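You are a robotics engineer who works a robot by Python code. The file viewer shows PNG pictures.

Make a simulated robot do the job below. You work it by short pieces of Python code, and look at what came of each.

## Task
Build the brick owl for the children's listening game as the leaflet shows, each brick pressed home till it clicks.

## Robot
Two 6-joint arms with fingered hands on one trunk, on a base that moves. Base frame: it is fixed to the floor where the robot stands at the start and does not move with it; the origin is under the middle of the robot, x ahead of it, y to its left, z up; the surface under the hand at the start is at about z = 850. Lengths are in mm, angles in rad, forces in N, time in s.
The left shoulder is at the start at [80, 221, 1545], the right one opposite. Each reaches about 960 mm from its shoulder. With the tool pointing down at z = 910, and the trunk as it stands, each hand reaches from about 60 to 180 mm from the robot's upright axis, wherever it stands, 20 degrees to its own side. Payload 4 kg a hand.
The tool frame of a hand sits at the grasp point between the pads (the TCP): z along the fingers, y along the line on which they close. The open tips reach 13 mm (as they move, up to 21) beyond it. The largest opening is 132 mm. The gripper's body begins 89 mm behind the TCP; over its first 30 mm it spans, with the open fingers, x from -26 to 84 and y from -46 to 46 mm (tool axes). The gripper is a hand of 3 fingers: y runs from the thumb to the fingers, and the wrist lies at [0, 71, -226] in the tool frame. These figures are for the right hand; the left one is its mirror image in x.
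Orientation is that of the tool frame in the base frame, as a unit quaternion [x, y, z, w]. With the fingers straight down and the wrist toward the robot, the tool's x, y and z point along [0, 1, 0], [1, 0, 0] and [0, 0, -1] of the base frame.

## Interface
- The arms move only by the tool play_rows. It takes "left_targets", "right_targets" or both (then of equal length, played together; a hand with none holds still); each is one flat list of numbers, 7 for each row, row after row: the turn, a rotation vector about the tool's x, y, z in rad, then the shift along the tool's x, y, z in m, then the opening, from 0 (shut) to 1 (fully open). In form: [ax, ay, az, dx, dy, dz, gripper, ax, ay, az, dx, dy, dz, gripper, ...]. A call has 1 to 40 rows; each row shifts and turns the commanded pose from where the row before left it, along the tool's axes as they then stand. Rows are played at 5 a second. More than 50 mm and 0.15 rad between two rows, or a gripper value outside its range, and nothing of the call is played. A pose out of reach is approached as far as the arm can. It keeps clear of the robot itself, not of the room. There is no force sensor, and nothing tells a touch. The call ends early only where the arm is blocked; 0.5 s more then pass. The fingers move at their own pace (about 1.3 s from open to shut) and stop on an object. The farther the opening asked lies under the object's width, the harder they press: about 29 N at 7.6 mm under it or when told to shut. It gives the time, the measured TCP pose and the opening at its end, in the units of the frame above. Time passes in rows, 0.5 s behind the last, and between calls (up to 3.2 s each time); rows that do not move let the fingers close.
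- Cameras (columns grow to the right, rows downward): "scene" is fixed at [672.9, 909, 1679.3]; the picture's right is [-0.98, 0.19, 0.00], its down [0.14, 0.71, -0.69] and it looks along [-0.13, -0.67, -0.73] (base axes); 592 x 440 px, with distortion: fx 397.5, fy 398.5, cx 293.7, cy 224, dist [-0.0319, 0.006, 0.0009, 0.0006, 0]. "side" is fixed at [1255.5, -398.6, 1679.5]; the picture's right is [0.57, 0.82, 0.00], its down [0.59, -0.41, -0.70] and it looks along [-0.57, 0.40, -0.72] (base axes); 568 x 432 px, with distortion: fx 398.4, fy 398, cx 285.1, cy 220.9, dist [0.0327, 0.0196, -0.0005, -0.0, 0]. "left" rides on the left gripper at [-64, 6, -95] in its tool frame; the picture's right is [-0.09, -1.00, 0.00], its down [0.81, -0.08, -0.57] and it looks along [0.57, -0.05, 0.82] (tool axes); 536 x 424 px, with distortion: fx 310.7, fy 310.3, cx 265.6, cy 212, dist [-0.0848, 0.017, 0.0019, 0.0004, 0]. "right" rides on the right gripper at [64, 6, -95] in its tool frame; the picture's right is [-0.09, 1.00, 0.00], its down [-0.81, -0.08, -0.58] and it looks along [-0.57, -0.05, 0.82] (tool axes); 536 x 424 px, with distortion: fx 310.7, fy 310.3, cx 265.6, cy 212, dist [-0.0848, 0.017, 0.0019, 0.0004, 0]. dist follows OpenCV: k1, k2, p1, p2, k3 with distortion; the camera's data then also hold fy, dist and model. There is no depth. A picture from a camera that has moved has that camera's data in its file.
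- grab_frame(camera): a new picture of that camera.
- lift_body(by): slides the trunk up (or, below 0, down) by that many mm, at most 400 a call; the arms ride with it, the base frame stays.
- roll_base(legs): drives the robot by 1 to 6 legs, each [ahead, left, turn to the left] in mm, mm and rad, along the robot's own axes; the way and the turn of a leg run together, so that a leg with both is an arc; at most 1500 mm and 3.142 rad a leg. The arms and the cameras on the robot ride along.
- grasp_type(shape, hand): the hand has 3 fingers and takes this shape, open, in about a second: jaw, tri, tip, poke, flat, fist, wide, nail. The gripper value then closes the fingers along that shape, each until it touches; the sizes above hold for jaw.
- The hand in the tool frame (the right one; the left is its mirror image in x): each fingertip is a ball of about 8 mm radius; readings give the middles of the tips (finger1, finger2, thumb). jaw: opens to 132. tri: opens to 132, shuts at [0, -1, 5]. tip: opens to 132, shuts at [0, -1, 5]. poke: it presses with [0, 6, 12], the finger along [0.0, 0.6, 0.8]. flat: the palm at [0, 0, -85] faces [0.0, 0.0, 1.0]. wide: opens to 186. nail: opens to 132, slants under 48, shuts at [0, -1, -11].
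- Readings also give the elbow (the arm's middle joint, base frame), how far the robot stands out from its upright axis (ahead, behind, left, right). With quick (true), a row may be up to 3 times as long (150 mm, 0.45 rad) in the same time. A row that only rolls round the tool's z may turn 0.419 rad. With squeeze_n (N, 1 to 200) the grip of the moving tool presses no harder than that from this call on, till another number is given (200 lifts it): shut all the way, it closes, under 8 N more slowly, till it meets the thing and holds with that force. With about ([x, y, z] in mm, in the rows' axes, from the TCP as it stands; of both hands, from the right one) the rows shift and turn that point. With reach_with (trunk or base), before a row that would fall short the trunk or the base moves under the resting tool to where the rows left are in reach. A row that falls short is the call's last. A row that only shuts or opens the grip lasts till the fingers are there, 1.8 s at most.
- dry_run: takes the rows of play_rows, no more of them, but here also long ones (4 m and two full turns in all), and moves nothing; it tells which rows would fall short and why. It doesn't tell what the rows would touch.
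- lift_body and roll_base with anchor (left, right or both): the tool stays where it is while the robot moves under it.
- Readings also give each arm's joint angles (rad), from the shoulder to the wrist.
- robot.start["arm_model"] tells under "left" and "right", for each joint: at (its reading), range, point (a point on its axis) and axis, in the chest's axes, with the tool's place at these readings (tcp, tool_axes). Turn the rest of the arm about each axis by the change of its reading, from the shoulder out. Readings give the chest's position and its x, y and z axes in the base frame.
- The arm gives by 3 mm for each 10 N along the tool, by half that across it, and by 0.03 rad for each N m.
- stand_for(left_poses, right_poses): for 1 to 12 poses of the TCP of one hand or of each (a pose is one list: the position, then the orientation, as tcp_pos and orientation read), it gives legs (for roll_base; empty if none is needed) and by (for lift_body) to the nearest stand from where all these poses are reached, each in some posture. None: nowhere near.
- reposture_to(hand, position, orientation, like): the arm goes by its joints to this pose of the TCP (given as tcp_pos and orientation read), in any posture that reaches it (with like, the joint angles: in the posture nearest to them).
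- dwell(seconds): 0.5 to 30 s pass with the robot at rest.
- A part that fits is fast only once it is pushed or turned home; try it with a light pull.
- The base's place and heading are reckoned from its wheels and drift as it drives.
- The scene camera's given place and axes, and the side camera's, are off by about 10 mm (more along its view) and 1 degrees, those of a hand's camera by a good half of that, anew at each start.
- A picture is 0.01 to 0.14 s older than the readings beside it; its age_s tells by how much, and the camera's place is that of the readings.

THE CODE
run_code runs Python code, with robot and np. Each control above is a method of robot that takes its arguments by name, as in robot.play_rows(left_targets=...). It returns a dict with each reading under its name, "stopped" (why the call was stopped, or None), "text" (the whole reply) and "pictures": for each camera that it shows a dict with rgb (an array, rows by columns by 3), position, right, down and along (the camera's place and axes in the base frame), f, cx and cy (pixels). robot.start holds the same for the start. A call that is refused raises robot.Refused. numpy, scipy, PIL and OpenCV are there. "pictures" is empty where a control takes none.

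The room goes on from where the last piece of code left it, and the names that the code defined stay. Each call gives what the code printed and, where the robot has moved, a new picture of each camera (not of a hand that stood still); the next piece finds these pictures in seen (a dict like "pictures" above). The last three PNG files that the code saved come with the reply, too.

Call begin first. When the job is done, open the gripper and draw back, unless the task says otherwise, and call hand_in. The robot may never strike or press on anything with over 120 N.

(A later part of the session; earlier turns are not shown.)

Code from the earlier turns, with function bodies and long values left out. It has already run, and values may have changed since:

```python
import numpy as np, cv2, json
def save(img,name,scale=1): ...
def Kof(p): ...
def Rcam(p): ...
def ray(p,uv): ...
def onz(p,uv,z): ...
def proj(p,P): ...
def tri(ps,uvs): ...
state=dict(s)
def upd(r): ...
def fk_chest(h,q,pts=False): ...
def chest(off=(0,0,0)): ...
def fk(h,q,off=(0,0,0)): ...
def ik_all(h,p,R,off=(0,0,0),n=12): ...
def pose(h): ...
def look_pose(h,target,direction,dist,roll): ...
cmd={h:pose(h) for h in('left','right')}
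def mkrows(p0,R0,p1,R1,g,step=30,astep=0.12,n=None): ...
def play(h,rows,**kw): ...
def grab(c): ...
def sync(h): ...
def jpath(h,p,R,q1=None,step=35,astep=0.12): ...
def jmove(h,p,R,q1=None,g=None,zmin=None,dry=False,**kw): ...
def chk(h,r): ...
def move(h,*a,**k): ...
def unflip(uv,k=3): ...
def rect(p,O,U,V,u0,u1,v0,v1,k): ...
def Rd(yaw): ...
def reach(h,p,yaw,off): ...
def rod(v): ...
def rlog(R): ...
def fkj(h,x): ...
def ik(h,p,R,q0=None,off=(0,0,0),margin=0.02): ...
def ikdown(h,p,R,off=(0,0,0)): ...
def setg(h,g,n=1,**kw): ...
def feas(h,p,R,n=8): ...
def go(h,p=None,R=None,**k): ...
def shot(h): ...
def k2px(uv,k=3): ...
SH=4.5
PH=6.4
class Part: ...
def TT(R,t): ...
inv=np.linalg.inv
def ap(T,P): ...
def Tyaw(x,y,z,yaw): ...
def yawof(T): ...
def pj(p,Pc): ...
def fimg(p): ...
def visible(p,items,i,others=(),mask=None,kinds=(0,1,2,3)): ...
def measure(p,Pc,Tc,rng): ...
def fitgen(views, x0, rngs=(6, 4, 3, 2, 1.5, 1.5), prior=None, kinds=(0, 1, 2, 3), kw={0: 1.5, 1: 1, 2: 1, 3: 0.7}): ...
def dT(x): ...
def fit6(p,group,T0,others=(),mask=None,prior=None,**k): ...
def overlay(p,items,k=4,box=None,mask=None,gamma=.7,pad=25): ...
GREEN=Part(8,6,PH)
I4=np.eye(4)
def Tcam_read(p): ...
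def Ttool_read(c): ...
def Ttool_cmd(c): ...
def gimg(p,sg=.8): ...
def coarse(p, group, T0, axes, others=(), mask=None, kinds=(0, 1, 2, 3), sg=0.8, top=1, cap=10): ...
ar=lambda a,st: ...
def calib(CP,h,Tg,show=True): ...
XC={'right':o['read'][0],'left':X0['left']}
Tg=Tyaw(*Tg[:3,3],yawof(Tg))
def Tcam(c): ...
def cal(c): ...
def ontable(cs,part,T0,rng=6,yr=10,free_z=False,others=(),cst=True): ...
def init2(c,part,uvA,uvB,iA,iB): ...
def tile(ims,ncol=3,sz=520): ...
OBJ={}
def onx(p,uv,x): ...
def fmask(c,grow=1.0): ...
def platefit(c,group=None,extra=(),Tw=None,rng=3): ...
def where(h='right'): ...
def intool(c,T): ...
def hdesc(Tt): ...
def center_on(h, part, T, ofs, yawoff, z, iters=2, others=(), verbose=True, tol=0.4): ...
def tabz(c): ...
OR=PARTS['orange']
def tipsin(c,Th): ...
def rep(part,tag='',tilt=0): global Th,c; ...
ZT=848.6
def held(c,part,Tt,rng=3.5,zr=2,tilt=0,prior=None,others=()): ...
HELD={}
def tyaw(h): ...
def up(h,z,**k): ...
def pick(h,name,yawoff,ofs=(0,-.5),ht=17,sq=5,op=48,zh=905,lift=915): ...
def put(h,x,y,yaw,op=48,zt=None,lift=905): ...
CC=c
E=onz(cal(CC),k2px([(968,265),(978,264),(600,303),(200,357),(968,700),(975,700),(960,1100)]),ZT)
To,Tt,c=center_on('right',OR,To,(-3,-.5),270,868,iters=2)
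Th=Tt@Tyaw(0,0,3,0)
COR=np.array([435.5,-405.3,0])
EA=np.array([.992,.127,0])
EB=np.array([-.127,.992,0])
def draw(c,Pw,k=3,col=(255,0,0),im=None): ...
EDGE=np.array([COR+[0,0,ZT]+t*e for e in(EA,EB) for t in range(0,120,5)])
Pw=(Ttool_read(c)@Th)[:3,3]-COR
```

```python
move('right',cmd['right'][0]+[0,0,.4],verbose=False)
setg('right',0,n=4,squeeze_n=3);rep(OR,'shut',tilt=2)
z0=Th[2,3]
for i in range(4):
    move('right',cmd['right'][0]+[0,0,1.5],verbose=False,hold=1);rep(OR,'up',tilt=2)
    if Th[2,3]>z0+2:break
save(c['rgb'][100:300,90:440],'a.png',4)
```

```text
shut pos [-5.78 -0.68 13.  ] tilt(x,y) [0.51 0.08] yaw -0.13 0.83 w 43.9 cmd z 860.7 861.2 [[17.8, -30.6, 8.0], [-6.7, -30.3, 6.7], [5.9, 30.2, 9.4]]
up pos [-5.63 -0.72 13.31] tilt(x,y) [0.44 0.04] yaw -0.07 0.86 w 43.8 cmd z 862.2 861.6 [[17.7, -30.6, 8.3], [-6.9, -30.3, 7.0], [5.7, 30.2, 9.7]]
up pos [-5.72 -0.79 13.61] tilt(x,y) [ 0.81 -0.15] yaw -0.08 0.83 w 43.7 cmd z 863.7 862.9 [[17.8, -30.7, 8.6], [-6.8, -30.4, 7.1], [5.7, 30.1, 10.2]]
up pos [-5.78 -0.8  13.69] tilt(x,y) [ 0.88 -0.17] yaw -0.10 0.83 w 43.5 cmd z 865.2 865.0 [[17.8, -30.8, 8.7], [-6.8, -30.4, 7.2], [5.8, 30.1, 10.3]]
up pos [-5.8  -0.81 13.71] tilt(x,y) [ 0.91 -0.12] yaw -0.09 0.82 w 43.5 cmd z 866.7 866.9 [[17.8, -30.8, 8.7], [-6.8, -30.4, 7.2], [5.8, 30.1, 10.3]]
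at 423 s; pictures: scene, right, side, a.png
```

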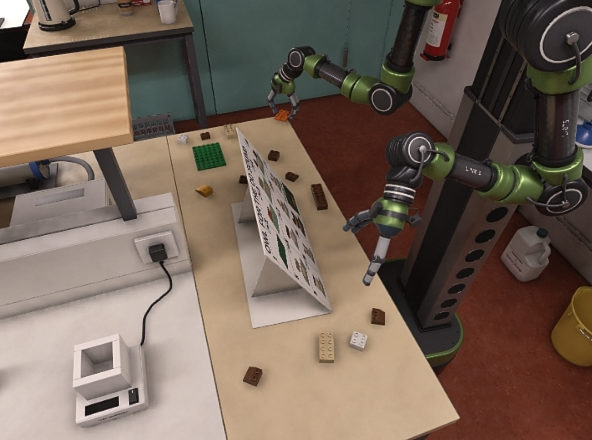

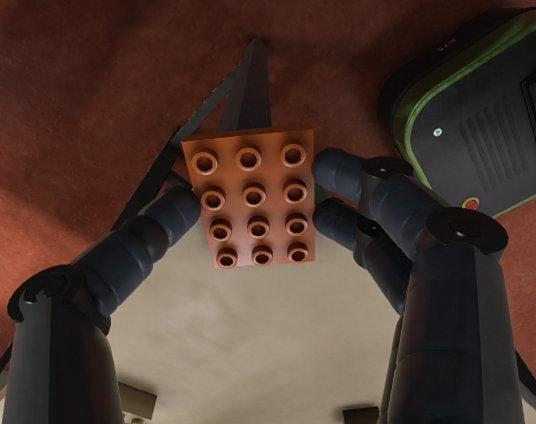

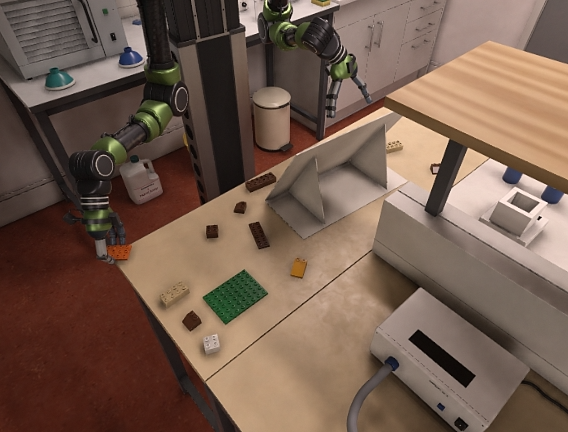

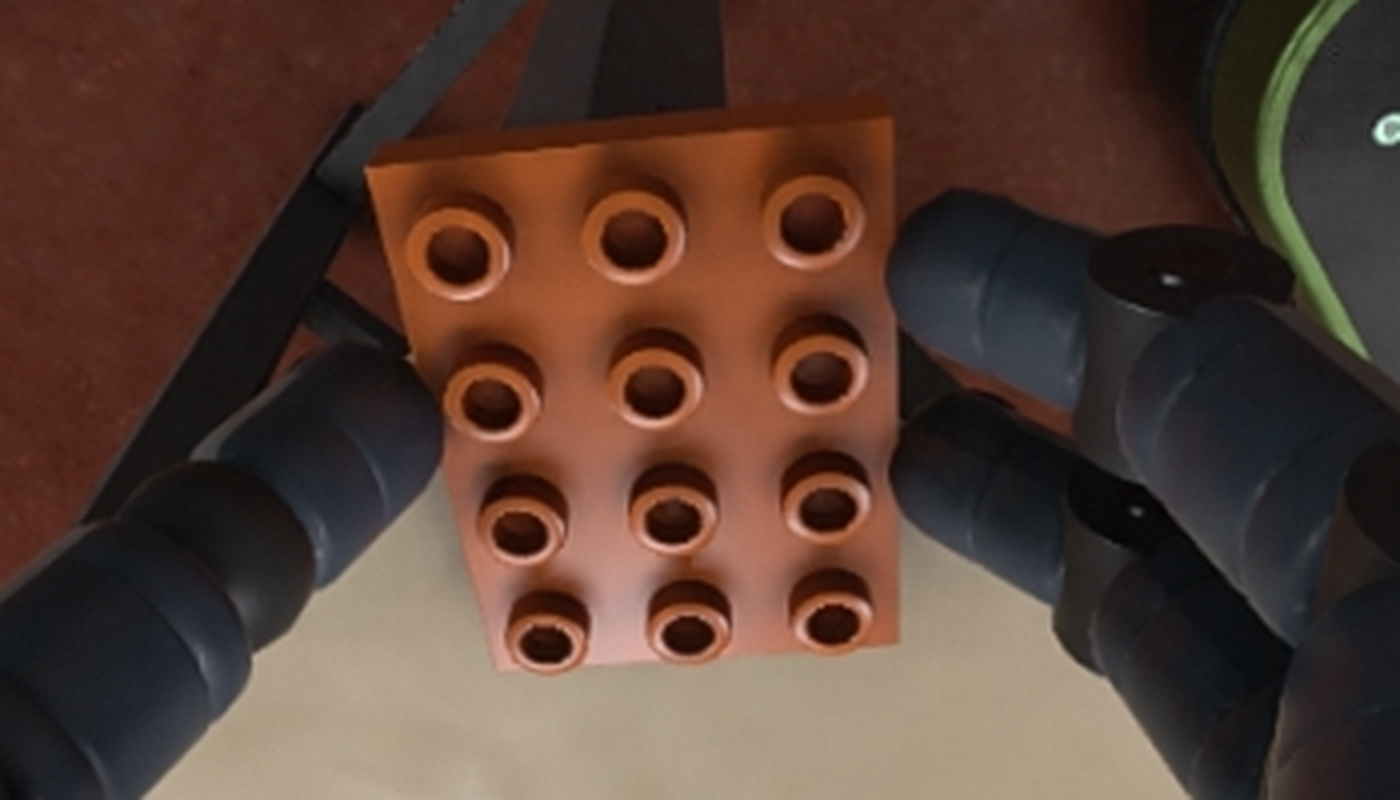

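```python
up('right',870,step=3)
go('right',[480,-345,870],Rd(160),step=10,astep=.06,verbose=False);rep(OR,'carry')
go('right',[590,-220,872],Rd(187),step=15,astep=.08,verbose=False);rep(OR,'carry')
assert Th[2,3]<15 and c['w']>40
HELD['right']=('orange',Th)
BUILT=[(GREEN,I4)]
def look(h='right',tilt=0,rng=3):
    global Tg,c,Th
    name,Th=HELD[h];part=OBJ[name][0];X=XC[h];c=shot(h)
    Th,i1=held(c,part,Th,rng=2,zr=1,tilt=tilt);HELD[h]=(name,Th)
    Ts,i2=platefit(c,BUILT,extra=[(part,inv(X)@Th)],rng=rng)
    W=Tcam(c)@Ts;Tg=Tyaw(*W[:3,3],yawof(W))
    return inv(Ts)@inv(X)@Th,Ts,i1,i2
def err_of(rel,tgt):
    return rel[:3,3]-tgt[:3,3],np.degrees(rlog(rel[:3,:3]@tgt[:3,:3].T))
def correct(h,rel,tgt,dz,gain=1.,rot=(1,1,1),step=6):
    e,w=err_of(rel,tgt);p0,R0=cmd[h];Th=HELD[h][1];G=Tg[:3,:3]
    R1=rod(G@(-np.radians(w)*rot))@R0
    d=-(e-[0,0,dz]);d[:2]*=gain
    p1=p0+R0@Th[:3,3]+G@d-R1@Th[:3,3]
    move(h,p1,R1,step=step,verbose=False,hold=1)
def show(tgt,tag=''):
    rel,Ts,i1,i2=look();e,w=err_of(rel,tgt)
    print(tag,'err',e,'deg',w,'inl',i1['inl'],i2['inl'],'n',i2['n'],'w',c['w'],'inhand',Th[:3,3],'push %.1f'%(c['tcp'][2]-cmd['right'][0][2]))
    return rel,Ts
def pic(Ts,name='a.png',k=4,extra=True):
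    items=[(a,Ts@b) for a,b in BUILT]
    if HELD.get('right'): items=[(OBJ[HELD['right'][0]][0],inv(XC['right'])@HELD['right'][1])]+items
    save(overlay(c,items,k=k,mask=fmask(c)),name)
def hover(h,tgt,dz,zsafe=None):
    Th=HELD[h][1];Tt=Tg@TT(np.eye(3),[0,0,dz])@tgt@inv(Th)
    yaw=np.degrees(np.arctan2(Tt[1,1],Tt[0,1]));R=Rd(yaw);p=(Tg@tgt)[:3,3]+[0,0,dz]-R@Th[:3,3]
    z=max(p[2],cmd[h][0][2]) if zsafe is None else zsafe
    up(h,z,step=15);go(h,[p[0],p[1],z],R,step=20,astep=.1,verbose=False);up(h,p[2],step=12,hold=2)
tgt=Tyaw(0,8,PH,180)
hover('right',tgt,20)
rel,Ts=show(tgt)
correct('right',rel,tgt,14,rot=(1,.6,1));rel,Ts=show(tgt)
pic(Ts)
```

```text
carry pos [-5.9  -0.78 13.84] tilt(x,y) [ 1.   -0.38] yaw -0.09 0.85 w 43.5 cmd z 870.0 870.4 [[17.9, -30.8, 8.8], [-6.7, -30.4, 7.2], [5.9, 30.0, 10.5]]
carry pos [-5.91 -0.93 14.02] tilt(x,y) [ 0.95 -0.11] yaw 0.12 0.91 w 43.5 cmd z 872.0 869.6 [[18.0, -30.8, 9.1], [-6.6, -30.6, 7.6], [5.8, 30.0, 10.6]]
 err [ 1.14  0.98 20.28] deg [ 0.53 -1.24 -0.11] inl 0.89 0.9 n 953 w 43.3 inhand [-5.75 -0.94 14.  ] push 1.4
 err [-0.87 -0.5  13.22] deg [ 0.04 -0.31  0.4 ] inl 0.89 0.91 n 982 w 43.3 inhand [-5.81 -0.97 14.12] push -0.4
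at 433 s; pictures: scene, right, side, a.png
```

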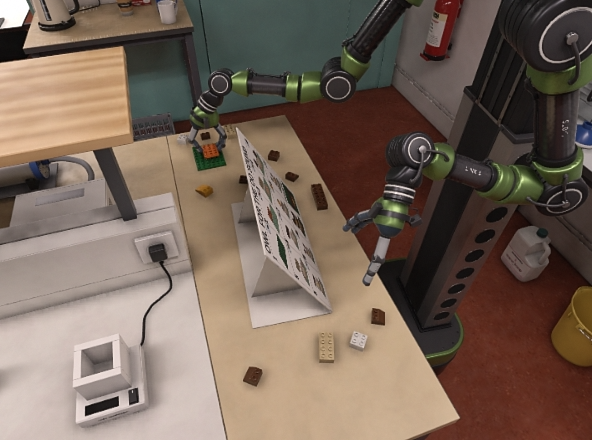

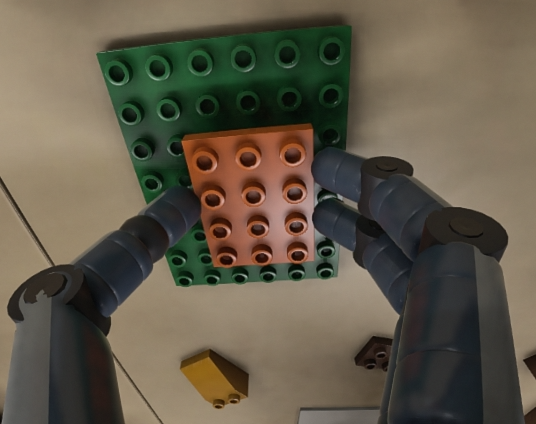

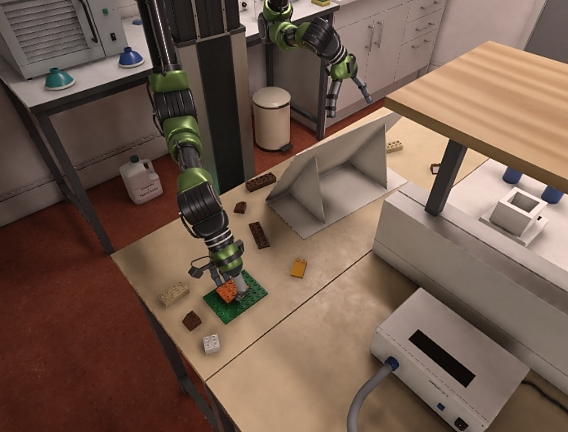

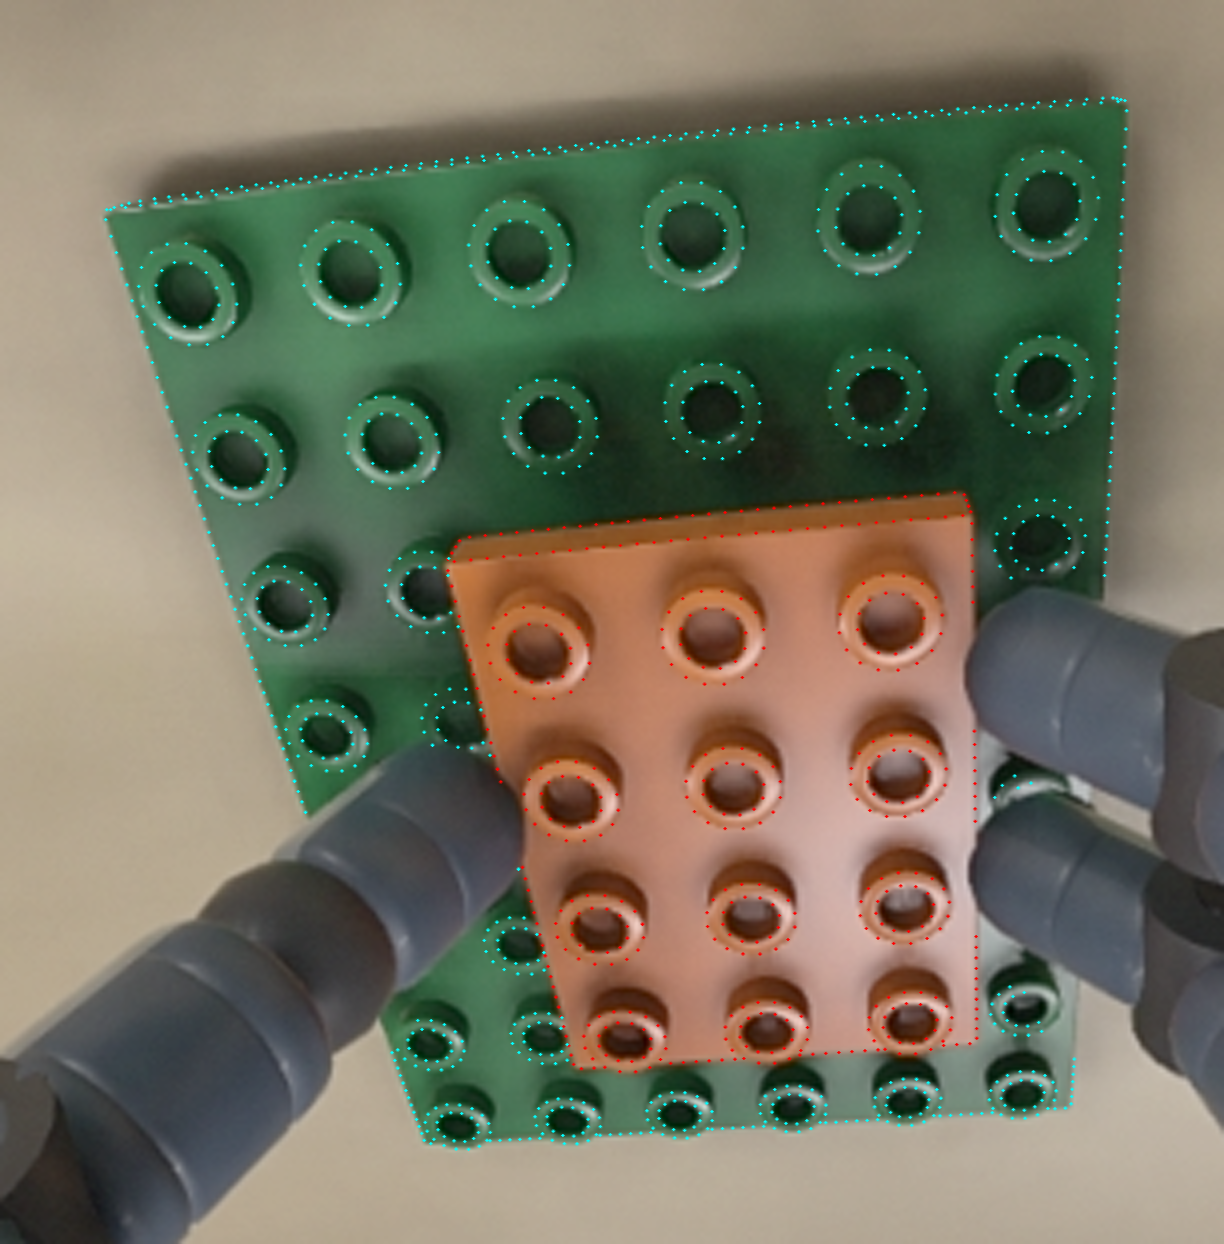

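```python
def servo(tgt,dz,tol=.3,ztol=.8,n=8,rel=None,atol=.3):
    for i in range(n):
        if rel is not None:
            e,w=err_of(rel,tgt)
            if i>0 and np.abs(e[:2]).max()<tol and abs(e[2]-dz)<ztol and abs(w[2])<atol:break
            near=abs(e[2]-dz)<ztol
            correct('right',rel,tgt,e[2] if near else dz,gain=.85,rot=(0,0,1 if abs(w[2])>atol*.7 else 0))
        rel,Ts=show(tgt,'servo')
    return rel,Ts
rel,Ts=servo(tgt,8.5,rel=rel)
rel,Ts=servo(tgt,6.6,rel=rel,ztol=.5,n=5)
```

```text
servo err [-0.04  0.07  4.83] deg [ 0.08 -2.45 -0.92] inl 0.76 0.91 n 1027 w 36.3 inhand [-6.64 -0.63 19.39] push 1.7
servo err [0.48 0.04 4.28] deg [ 0.05 -1.92  0.06] inl 0.8 0.93 n 986 w 26.1 inhand [-5.81 -1.51 23.56] push 1.7
servo err [ 0.33 -0.09  3.28] deg [-0.27 -0.07 -0.07] inl 0.92 0.91 n 1000 w 25.8 inhand [-5.72 -1.97 24.53] push -0.7
servo err [ 0.02 -0.01  6.36] deg [-2.54 -1.25 -0.02] inl 0.92 0.67 n 971 w 25.8 inhand [-5.71 -1.97 24.53] push 1.0
servo err [0.29 0.06 4.06] deg [-0.02 -0.98  0.16] inl 0.92 0.81 n 988 w 25.8 inhand [-5.73 -1.97 24.55] push 0.4
servo err [0.09 0.02 5.81] deg [-2.43 -0.65  0.04] inl 0.9 0.68 n 978 w 25.8 inhand [-5.73 -1.97 24.56] push 0.3
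servo err [0.29 0.06 4.13] deg [ 0.03 -1.04  0.15] inl 0.91 0.81 n 986 w 25.8 inhand [-5.73 -1.97 24.55] push -0.8
servo err [0.26 0.06 4.1 ] deg [ 0.08 -0.99  0.14] inl 0.91 0.8 n 989 w 25.8 inhand [-5.74 -1.97 24.58] push -1.8
servo err [ 0.26 -0.07  3.34] deg [-0.2  -0.1  -0.04] inl 0.91 0.87 n 1001 w 25.8 inhand [-5.74 -1.97 24.58] push -1.3
servo err [ 0.26 -0.06  3.34] deg [-0.15 -0.1  -0.03] inl 0.91 0.89 n 1000 w 25.8 inhand [-5.74 -1.97 24.58] push -0.9
servo err [ 0.27 -0.05  3.34] deg [-0.12 -0.12 -0.02] inl 0.9 0.89 n 1000 w 25.8 inhand [-5.75 -1.96 24.59] push -1.5
servo err [ 0.26 -0.07  3.36] deg [-0.14 -0.09 -0.04] inl 0.91 0.9 n 1000 w 25.8 inhand [-5.76 -1.97 24.6 ] push -2.1
servo err [0.21 0.07 4.12] deg [ 0.12 -0.93  0.15] inl 0.91 0.8 n 989 w 25.8 inhand [-5.74 -1.97 24.59] push -0.6
at 443 s; pictures: scene, right, side
```

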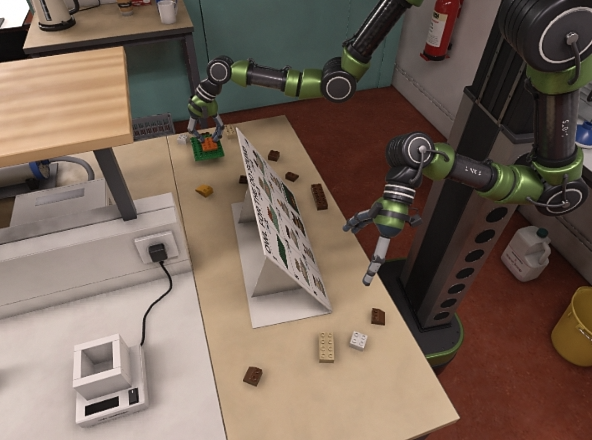

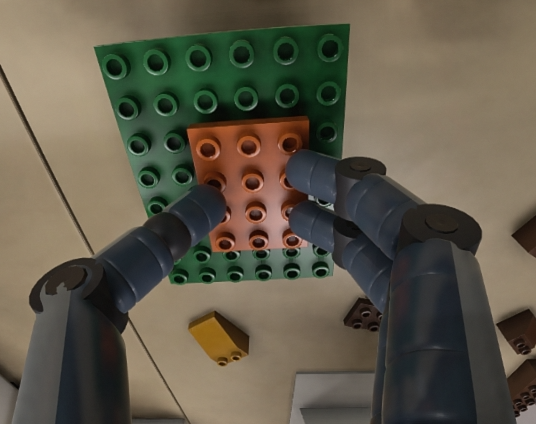

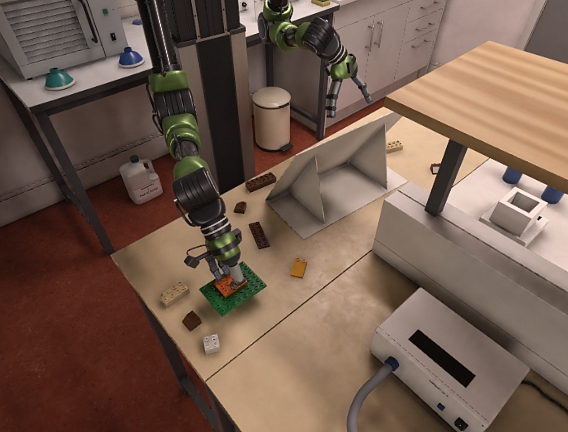

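```python
print(Tg[:3,3],yawof(Tg),c['tcp'],cmd['right'][0],c['tips'].tolist())
hgt=Tg[2,3]-ZT;print('height',hgt)
move('right',cmd['right'][0]-[0,0,hgt-2],step=4,verbose=False,hold=1);rel,Ts=show(tgt);print(Tg[:3,3])
move('right',cmd['right'][0]-[0,0,3],step=1.5,verbose=False,hold=1);rel,Ts=show(tgt);print(Tg[:3,3],yawof(Tg))
pic(Ts)
```

```text
[ 739.03 -198.47  885.04] 95.81634284892618 [ 729.5 -204.7  920.1] [ 730.35 -203.74  920.7 ] [[12.3, 19.6, 5.4], [-11.9, 20.0, 5.6], [0.0, -21.1, 4.4]]
height 36.44371313043928
 err [  1.25   0.15 -28.85] deg [-0.21  0.85  0.11] inl 0.93 0.65 n 1306 w 25.8 inhand [-5.69 -1.96 24.56] push -0.2
[ 739.08 -198.86  883.98]
 err [  5.49  -1.62 -32.15] deg [ 0.25 -1.65  0.15] inl 0.93 0.69 n 1285 w 25.9 inhand [-5.65 -1.95 24.56] push 0.2
[ 738.03 -202.36  884.81] 96.16231396048613
at 446 s; pictures: scene, right, side, a.png
```

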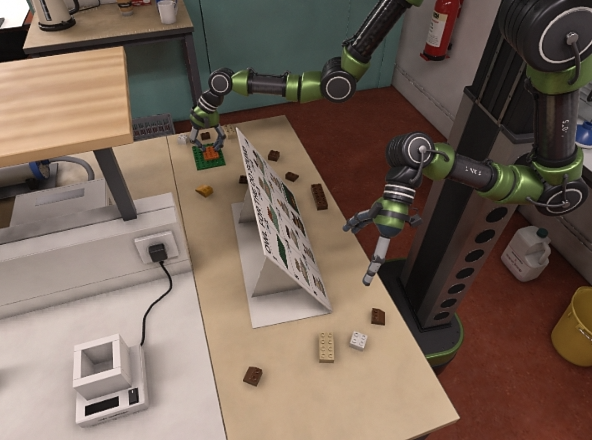

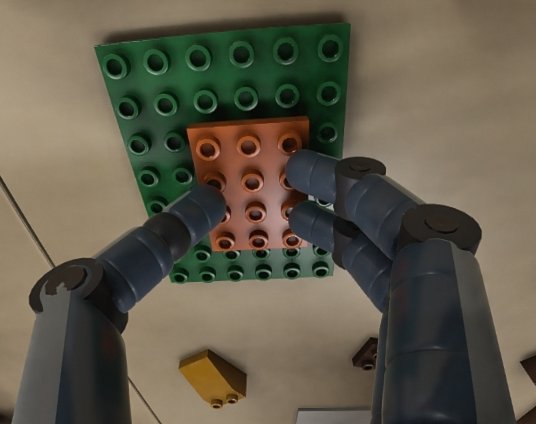

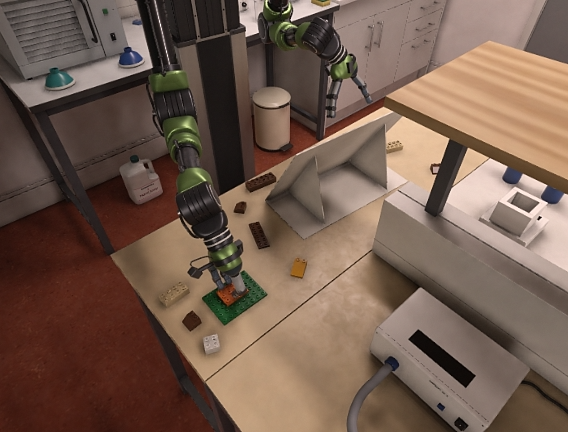

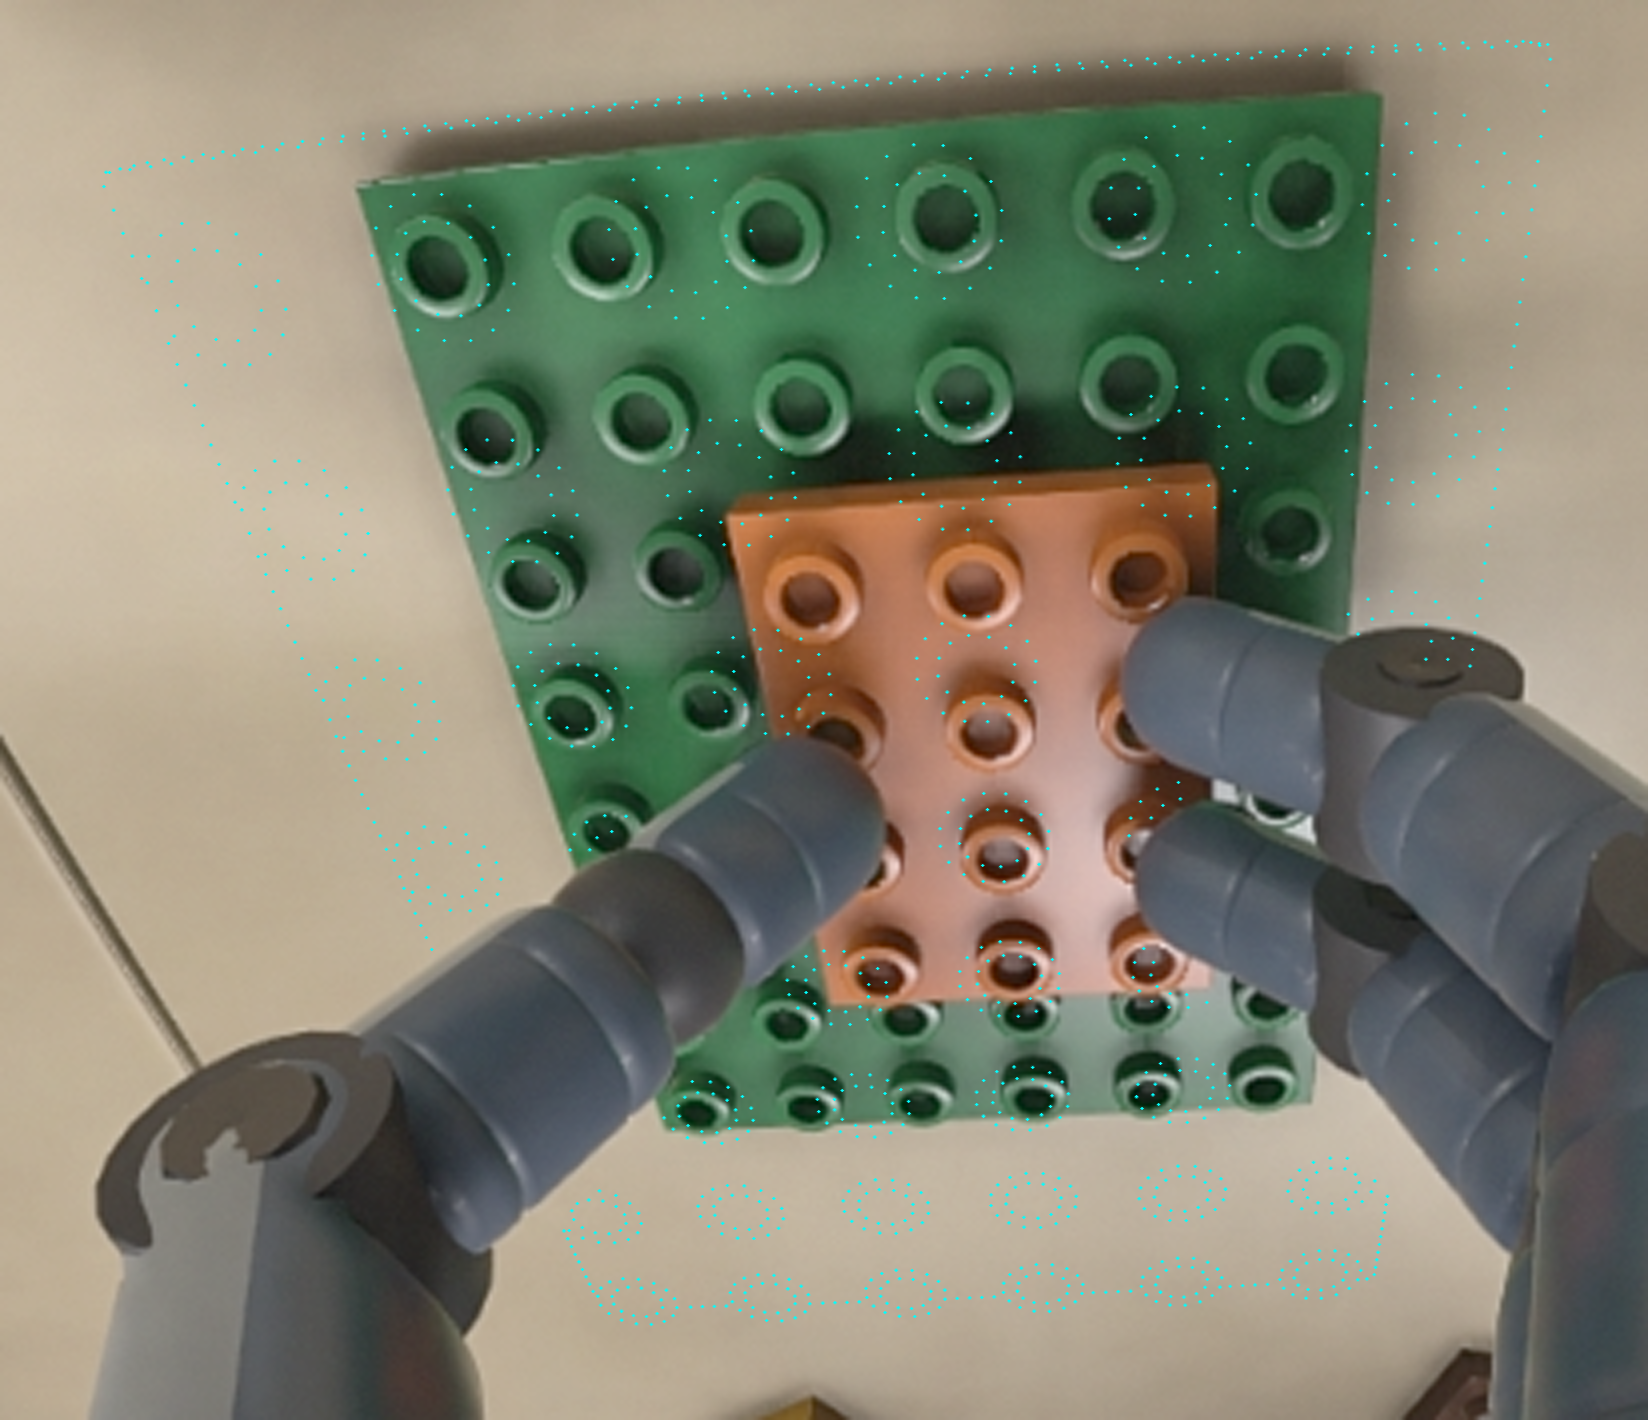

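```python
W=Ttool_read(c)@Th@inv(Tyaw(0,8,PH+3.3,180));Tg=Tyaw(*W[:3,3],yawof(W));print(Tg[:3,3])
def look(h='right',tilt=0,rng=3):
    global Tg,c,Th
    name,Th=HELD[h];part=OBJ[name][0];X=XC[h];c=shot(h)
    Th,i1=held(c,part,Th,rng=2,zr=1,tilt=tilt);HELD[h]=(name,Th)
    Ts,i2=platefit(c,BUILT,extra=[(part,inv(X)@Th)],rng=rng)
    W=Tcam(c)@Ts
    if i2['inl']>.78 and i2['w']>.7 and abs(W[2,3]-ZT)<2.5: Tg=Tyaw(W[0,3],W[1,3],ZT,yawof(W))
    else: print('?? base fit',W[:3,3],i2)
    i2['z']=W[2,3]
    return inv(Ts)@inv(X)@Th,Ts,i1,i2
rel,Ts=show(tgt);print(Tg[:3,3],yawof(Tg))
for i in range(6):
    move('right',cmd['right'][0]-[0,0,2.5],step=1.3,verbose=False,hold=1);rel,Ts=show(tgt,'press')
    if rel[2,3]-tgt[2,3]<.5:break
pic(Ts)
```

```text
[ 739.33 -197.28  849.21]
 err [ 0.31 -0.1   3.29] deg [-0.24 -0.11 -0.07] inl 0.94 0.92 n 999 w 25.9 inhand [-5.64 -1.95 24.55] push 0.2
[ 739.23 -197.62  848.6 ] 96.38422368594992
press err [ 0.32 -0.11  3.25] deg [-0.49 -0.17 -0.07] inl 0.91 0.93 n 998 w 26.0 inhand [-5.58 -1.92 24.19] push 2.3
press err [ 0.29 -0.09  3.2 ] deg [-0.85 -0.03 -0.09] inl 0.92 0.92 n 1003 w 26.6 inhand [-5.51 -1.71 23.65] push 3.9
press err [ 0.26 -0.1   3.16] deg [-0.97 -0.06 -0.08] inl 0.91 0.91 n 999 w 27.0 inhand [-5.5  -1.43 23.32] push 6.0
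press err [ 0.21 -0.1   3.12] deg [-0.89  0.05 -0.13] inl 0.92 0.91 n 1001 w 27.5 inhand [-5.49 -1.22 23.05] push 8.4
press err [ 0.23 -0.11  2.99] deg [-1.12  0.03 -0.12] inl 0.93 0.92 n 1009 w 27.8 inhand [-5.49 -0.85 22.76] push 10.5
press err [ 0.31 -0.11  2.79] deg [-1.12 -0.17 -0.08] inl 0.91 0.92 n 1008 w 28.5 inhand [-5.58 -0.63 22.74] push 13.5
at 450 s; pictures: scene, side, a.png
```

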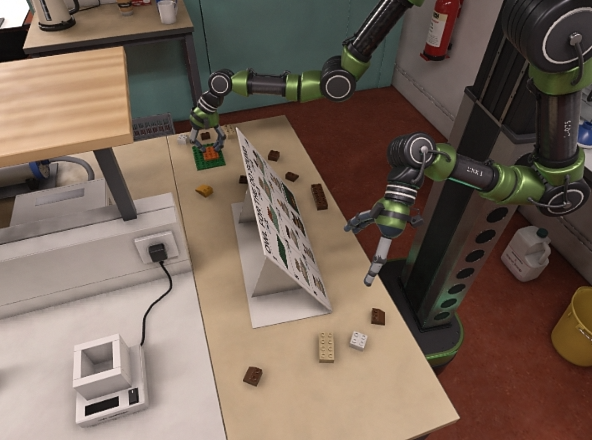

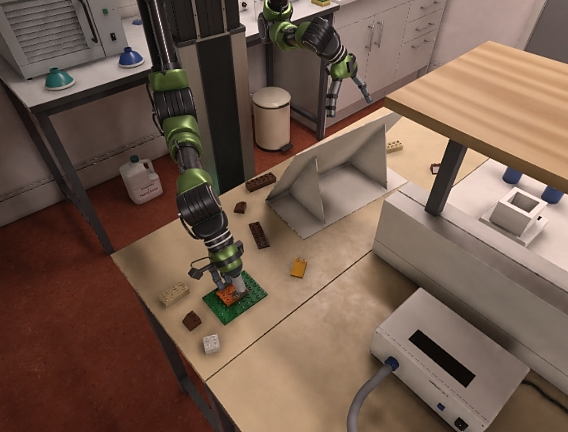

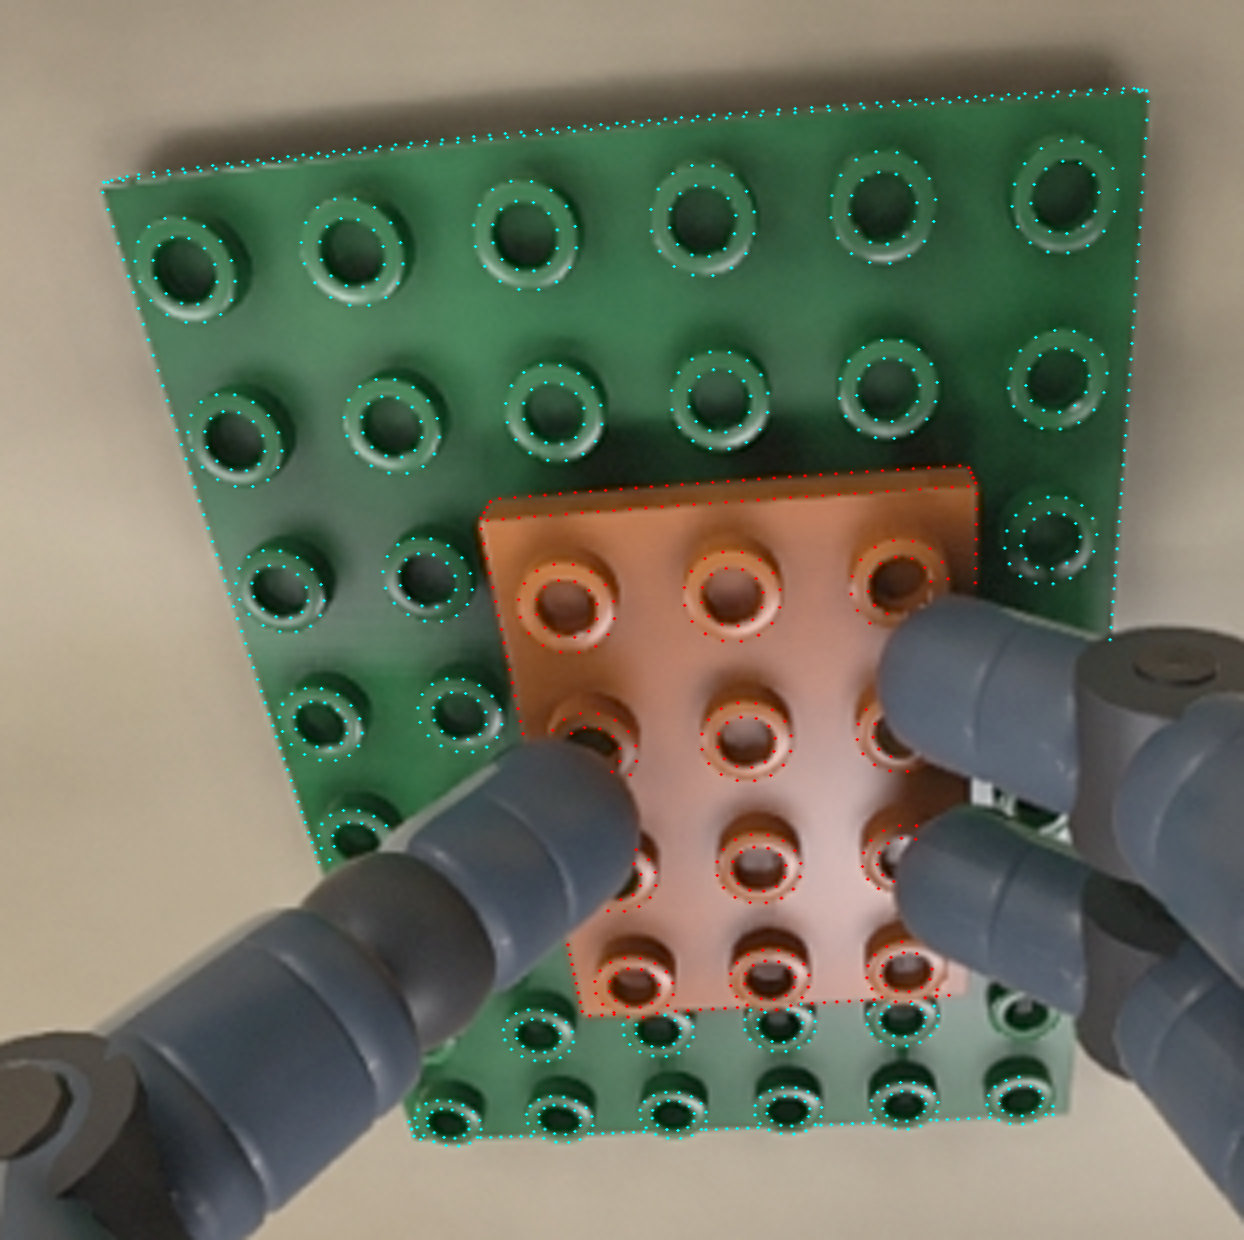

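```python
for i in range(7):
    move('right',cmd['right'][0]-[0,0,2],step=1,verbose=False,hold=1);rel,Ts=show(tgt,'press')
    if rel[2,3]-tgt[2,3]<.4 or c['tcp'][2]-cmd['right'][0][2]>22:break
print(c['tips'].tolist())
```

```text
press err [ 0.25 -0.13  2.8 ] deg [-1.26 -0.06 -0.11] inl 0.93 0.9 n 1006 w 28.8 inhand [-5.53 -0.53 22.52] push 15.3
press err [ 0.24 -0.11  2.69] deg [-1.23 -0.04 -0.09] inl 0.93 0.91 n 1010 w 28.8 inhand [-5.55 -0.56 22.48] push 17.1
press err [ 0.32 -0.16  2.24] deg [-1.79 -0.07 -0.07] inl 0.91 0.91 n 1009 w 29.4 inhand [-5.57 -0.28 22.4 ] push 18.0
press err [ 0.3  -0.17  0.45] deg [-2.15 -0.11 -0.05] inl 0.91 0.91 n 1029 w 29.4 inhand [-5.58  0.   22.3 ] push 18.6
press err [ 0.32 -0.17  0.43] deg [-2.09 -0.14 -0.02] inl 0.92 0.91 n 1029 w 29.9 inhand [-5.6   0.03 22.2 ] push 20.5
press err [ 0.27 -0.16  0.29] deg [-1.85  0.05 -0.08] inl 0.92 0.91 n 1034 w 29.9 inhand [-5.55  0.24 21.98] push 22.2
[[12.2, 21.5, 4.7], [-11.0, 23.4, 2.6], [1.0, -18.3, 3.0]]
at 454 s; pictures: scene, right, side
```

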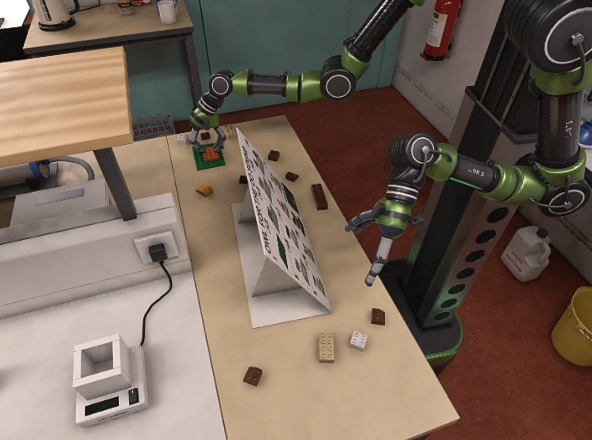

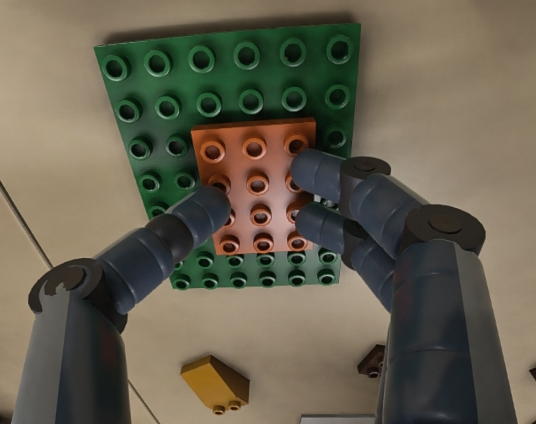

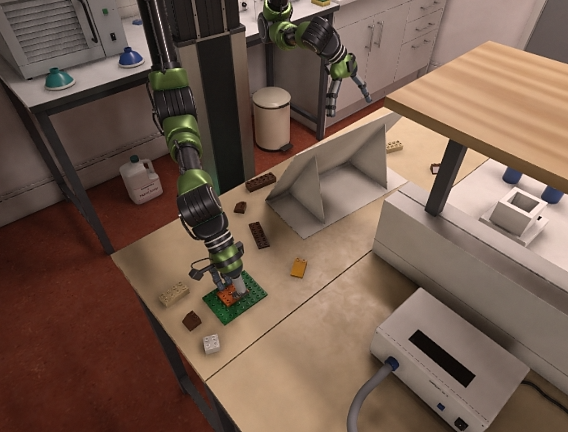

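```python
def relax(h='right',extra=0):
    p=cmd[h][0].copy();p[2]=state[h+'_tcp_pos'][2]+extra;move(h,p,step=5,verbose=False,hold=1)
relax(extra=1);rel,Ts=show(tgt,'relaxed')
setg('right',45/132);up('right',cmd['right'][0][2]+12,step=6);setg('right',110/132)
def inspect(part,tgt,rel0=None,tag='seat',draw_=True,base=None):
    global Tg,c
    base=BUILT if base is None else base
    c=shot('right');rel0=tgt if rel0 is None else rel0;m=fmask(c)
    Ts,i2=platefit(c,base,extra=[(part,inv(Tcam(c))@Tg@rel0)],rng=3)
    W=Tcam(c)@Ts
    if i2['inl']>.78 and i2['w']>.7 and abs(W[2,3]-ZT)<2.5: Tg=Tyaw(W[0,3],W[1,3],ZT,yawof(W))
    else: print('?? base fit',W[:3,3],i2)
    oth=[(a,Ts@b) for a,b in base];best=None
    for dz in(0,1.6,3.3):
        T,i1=fit6(c,[(part,I4)],Ts@TT(np.eye(3),[0,0,dz])@tgt,others=oth,mask=m,rngs=(3,2.5,2,1.5,1.5,1.2),kinds=(0,1,2))
        if best is None or i1['inl']*i1['w']>best[1]['inl']*best[1]['w']:best=(T,i1)
    T,i1=best;rel=inv(Ts)@T;e,w=err_of(rel,tgt)
    cz=ap(rel,part.V[part.V[:,2]==0])[:,2]-tgt[2,3]
    print(tag,'err',e,'deg',w,'corner gaps',cz,'inl',i1['inl'],i2['inl'],'base z %.1f'%W[2,3])
    if draw_: save(overlay(c,[(part,T)]+oth,k=4,mask=m),'a.png')
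    return rel
rel=inspect(OR,tgt)
```

```text
relaxed err [ 0.34 -0.2   0.2 ] deg [-1.67 -0.17 -0.02] inl 0.93 0.91 n 1025 w 26.7 inhand [-5.6  -1.71 23.8 ] push 0.8
seat err [ 0.44 -0.24 -0.  ] deg [-1.82 -0.36 -0.01] corner gaps [-0.57 -0.96  0.96  0.56] inl 0.88 0.91 base z 849.8
at 459 s; pictures: scene, right, left, side, a.png
```

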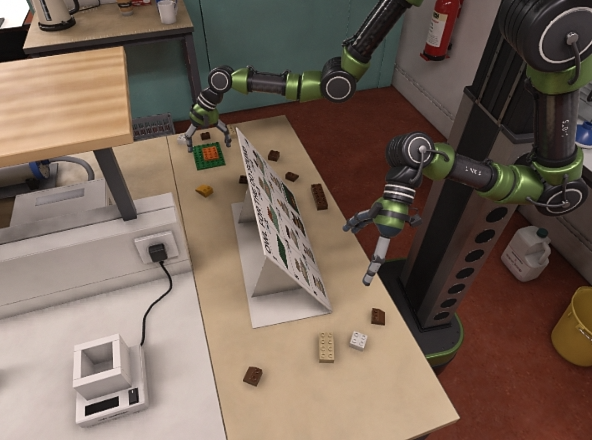

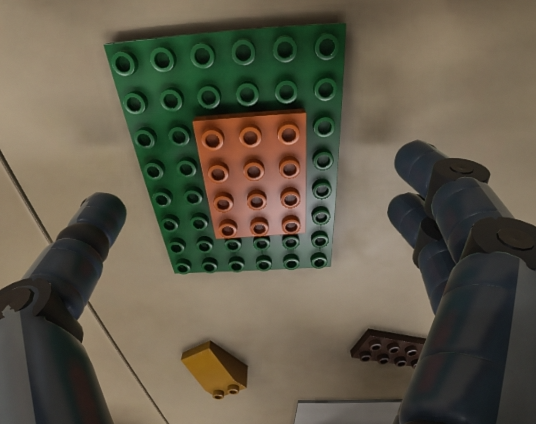

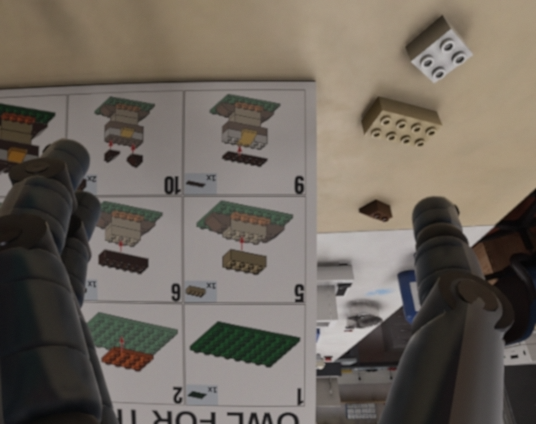

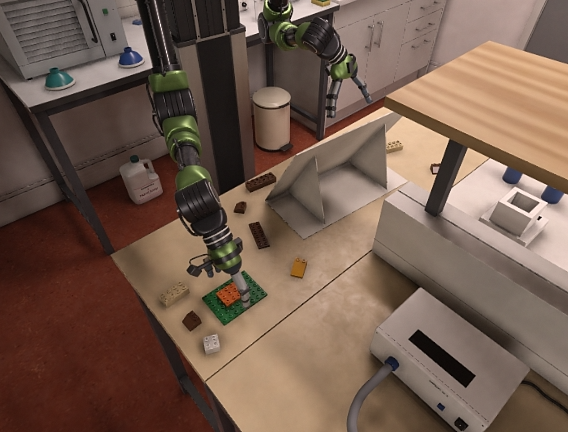

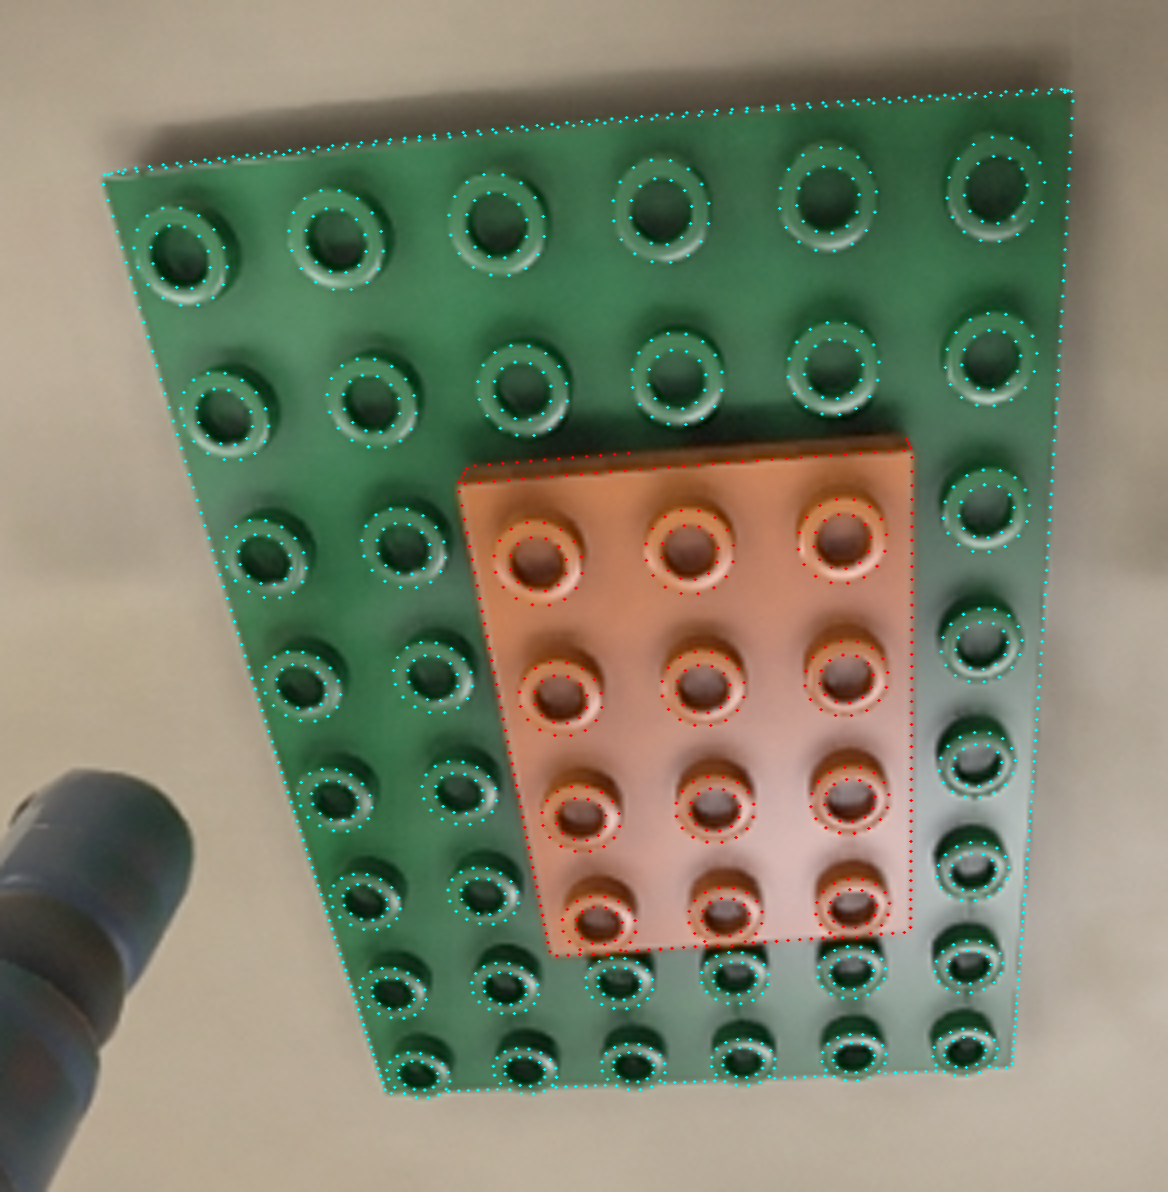

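```python
def press_at(X,Y,ztop,dmax,yaw=None,g=0,steps=3,report=None,tipoff=(0,2),depth=13.5):
    # press with shut tips on the point (X,Y) of the model, whose top (stud top) is ztop above the table
    h='right';yaw=yawof(Tg)+90 if yaw is None else yaw;R=Rd(yaw)
    p=ap(Tg,[[X,Y,ztop]])[0]-R@np.array([tipoff[0],tipoff[1],0])+[0,0,depth]
    if cmd[h][0][2]<p[2]+10: up(h,p[2]+12)
    setg(h,g,n=2,squeeze_n=10)
    go(h,[p[0],p[1],cmd[h][0][2]],R,verbose=False,step=15);up(h,p[2]+5,step=8,hold=1)
    for k in range(2):
        cc=shot(h);Ts,i2=platefit(cc,BUILT,rng=3)
        if i2['inl']<.7: print('weak fit',i2);break
        Pt=ap(inv(Ts)@inv(XC[h]),[[tipoff[0],tipoff[1],depth]])[0];e=np.array([X-Pt[0],Y-Pt[1],0])
        if np.abs(e).max()<.7:break
        move(h,cmd[h][0]+Tg[:3,:3]@e,verbose=False,hold=1)
    up(h,p[2],step=3)
    for i in range(12):
        d=state[h+'_tcp_pos'][2]-cmd[h][0][2]
        if d>dmax-1:break
        move(h,cmd[h][0]-[0,0,min(5,dmax-d)],step=2,verbose=False,hold=1)
        print('   push %.1f tcp z %.1f'%(state[h+'_tcp_pos'][2]-cmd[h][0][2],state[h+'_tcp_pos'][2]),state[h+'_fingertips'])
        if state[h+'_tcp_pos'][2]<p[2]-11: print('too deep');break
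    global cP;cP=shot(h)
    relax(h,1);up(h,p[2]+12,step=6)
HELD['right']=None
BUILT.append((OR,tgt))
press_at(0,-8,2*PH+SH,15)
BUILT.pop()
setg('right',110/132);rel=inspect(OR,tgt)
save(cP['rgb'],'b.png',2)
```

```text
push 6.3 tcp z 880.7 [[12.3, 2.9, 3.3], [-11.8, 3.4, 3.9], [-0.1, -1.9, 2.2]]
   push 10.4 tcp z 879.8 [[12.3, 2.9, 3.3], [-11.3, 2.0, 4.3], [-0.1, -1.9, 2.2]]
   push 14.6 tcp z 879.4 [[12.0, 3.6, 3.6], [-12.3, 3.4, 3.3], [-0.1, -1.9, 2.2]]
seat err [ 0.39  0.05 -0.3 ] deg [ 0.44 -0.24  0.07] corner gaps [ 0.02 -0.25 -0.35 -0.61] inl 0.89 0.91 base z 849.2
at 474 s; pictures: scene, right, side, a.png, b.png
```

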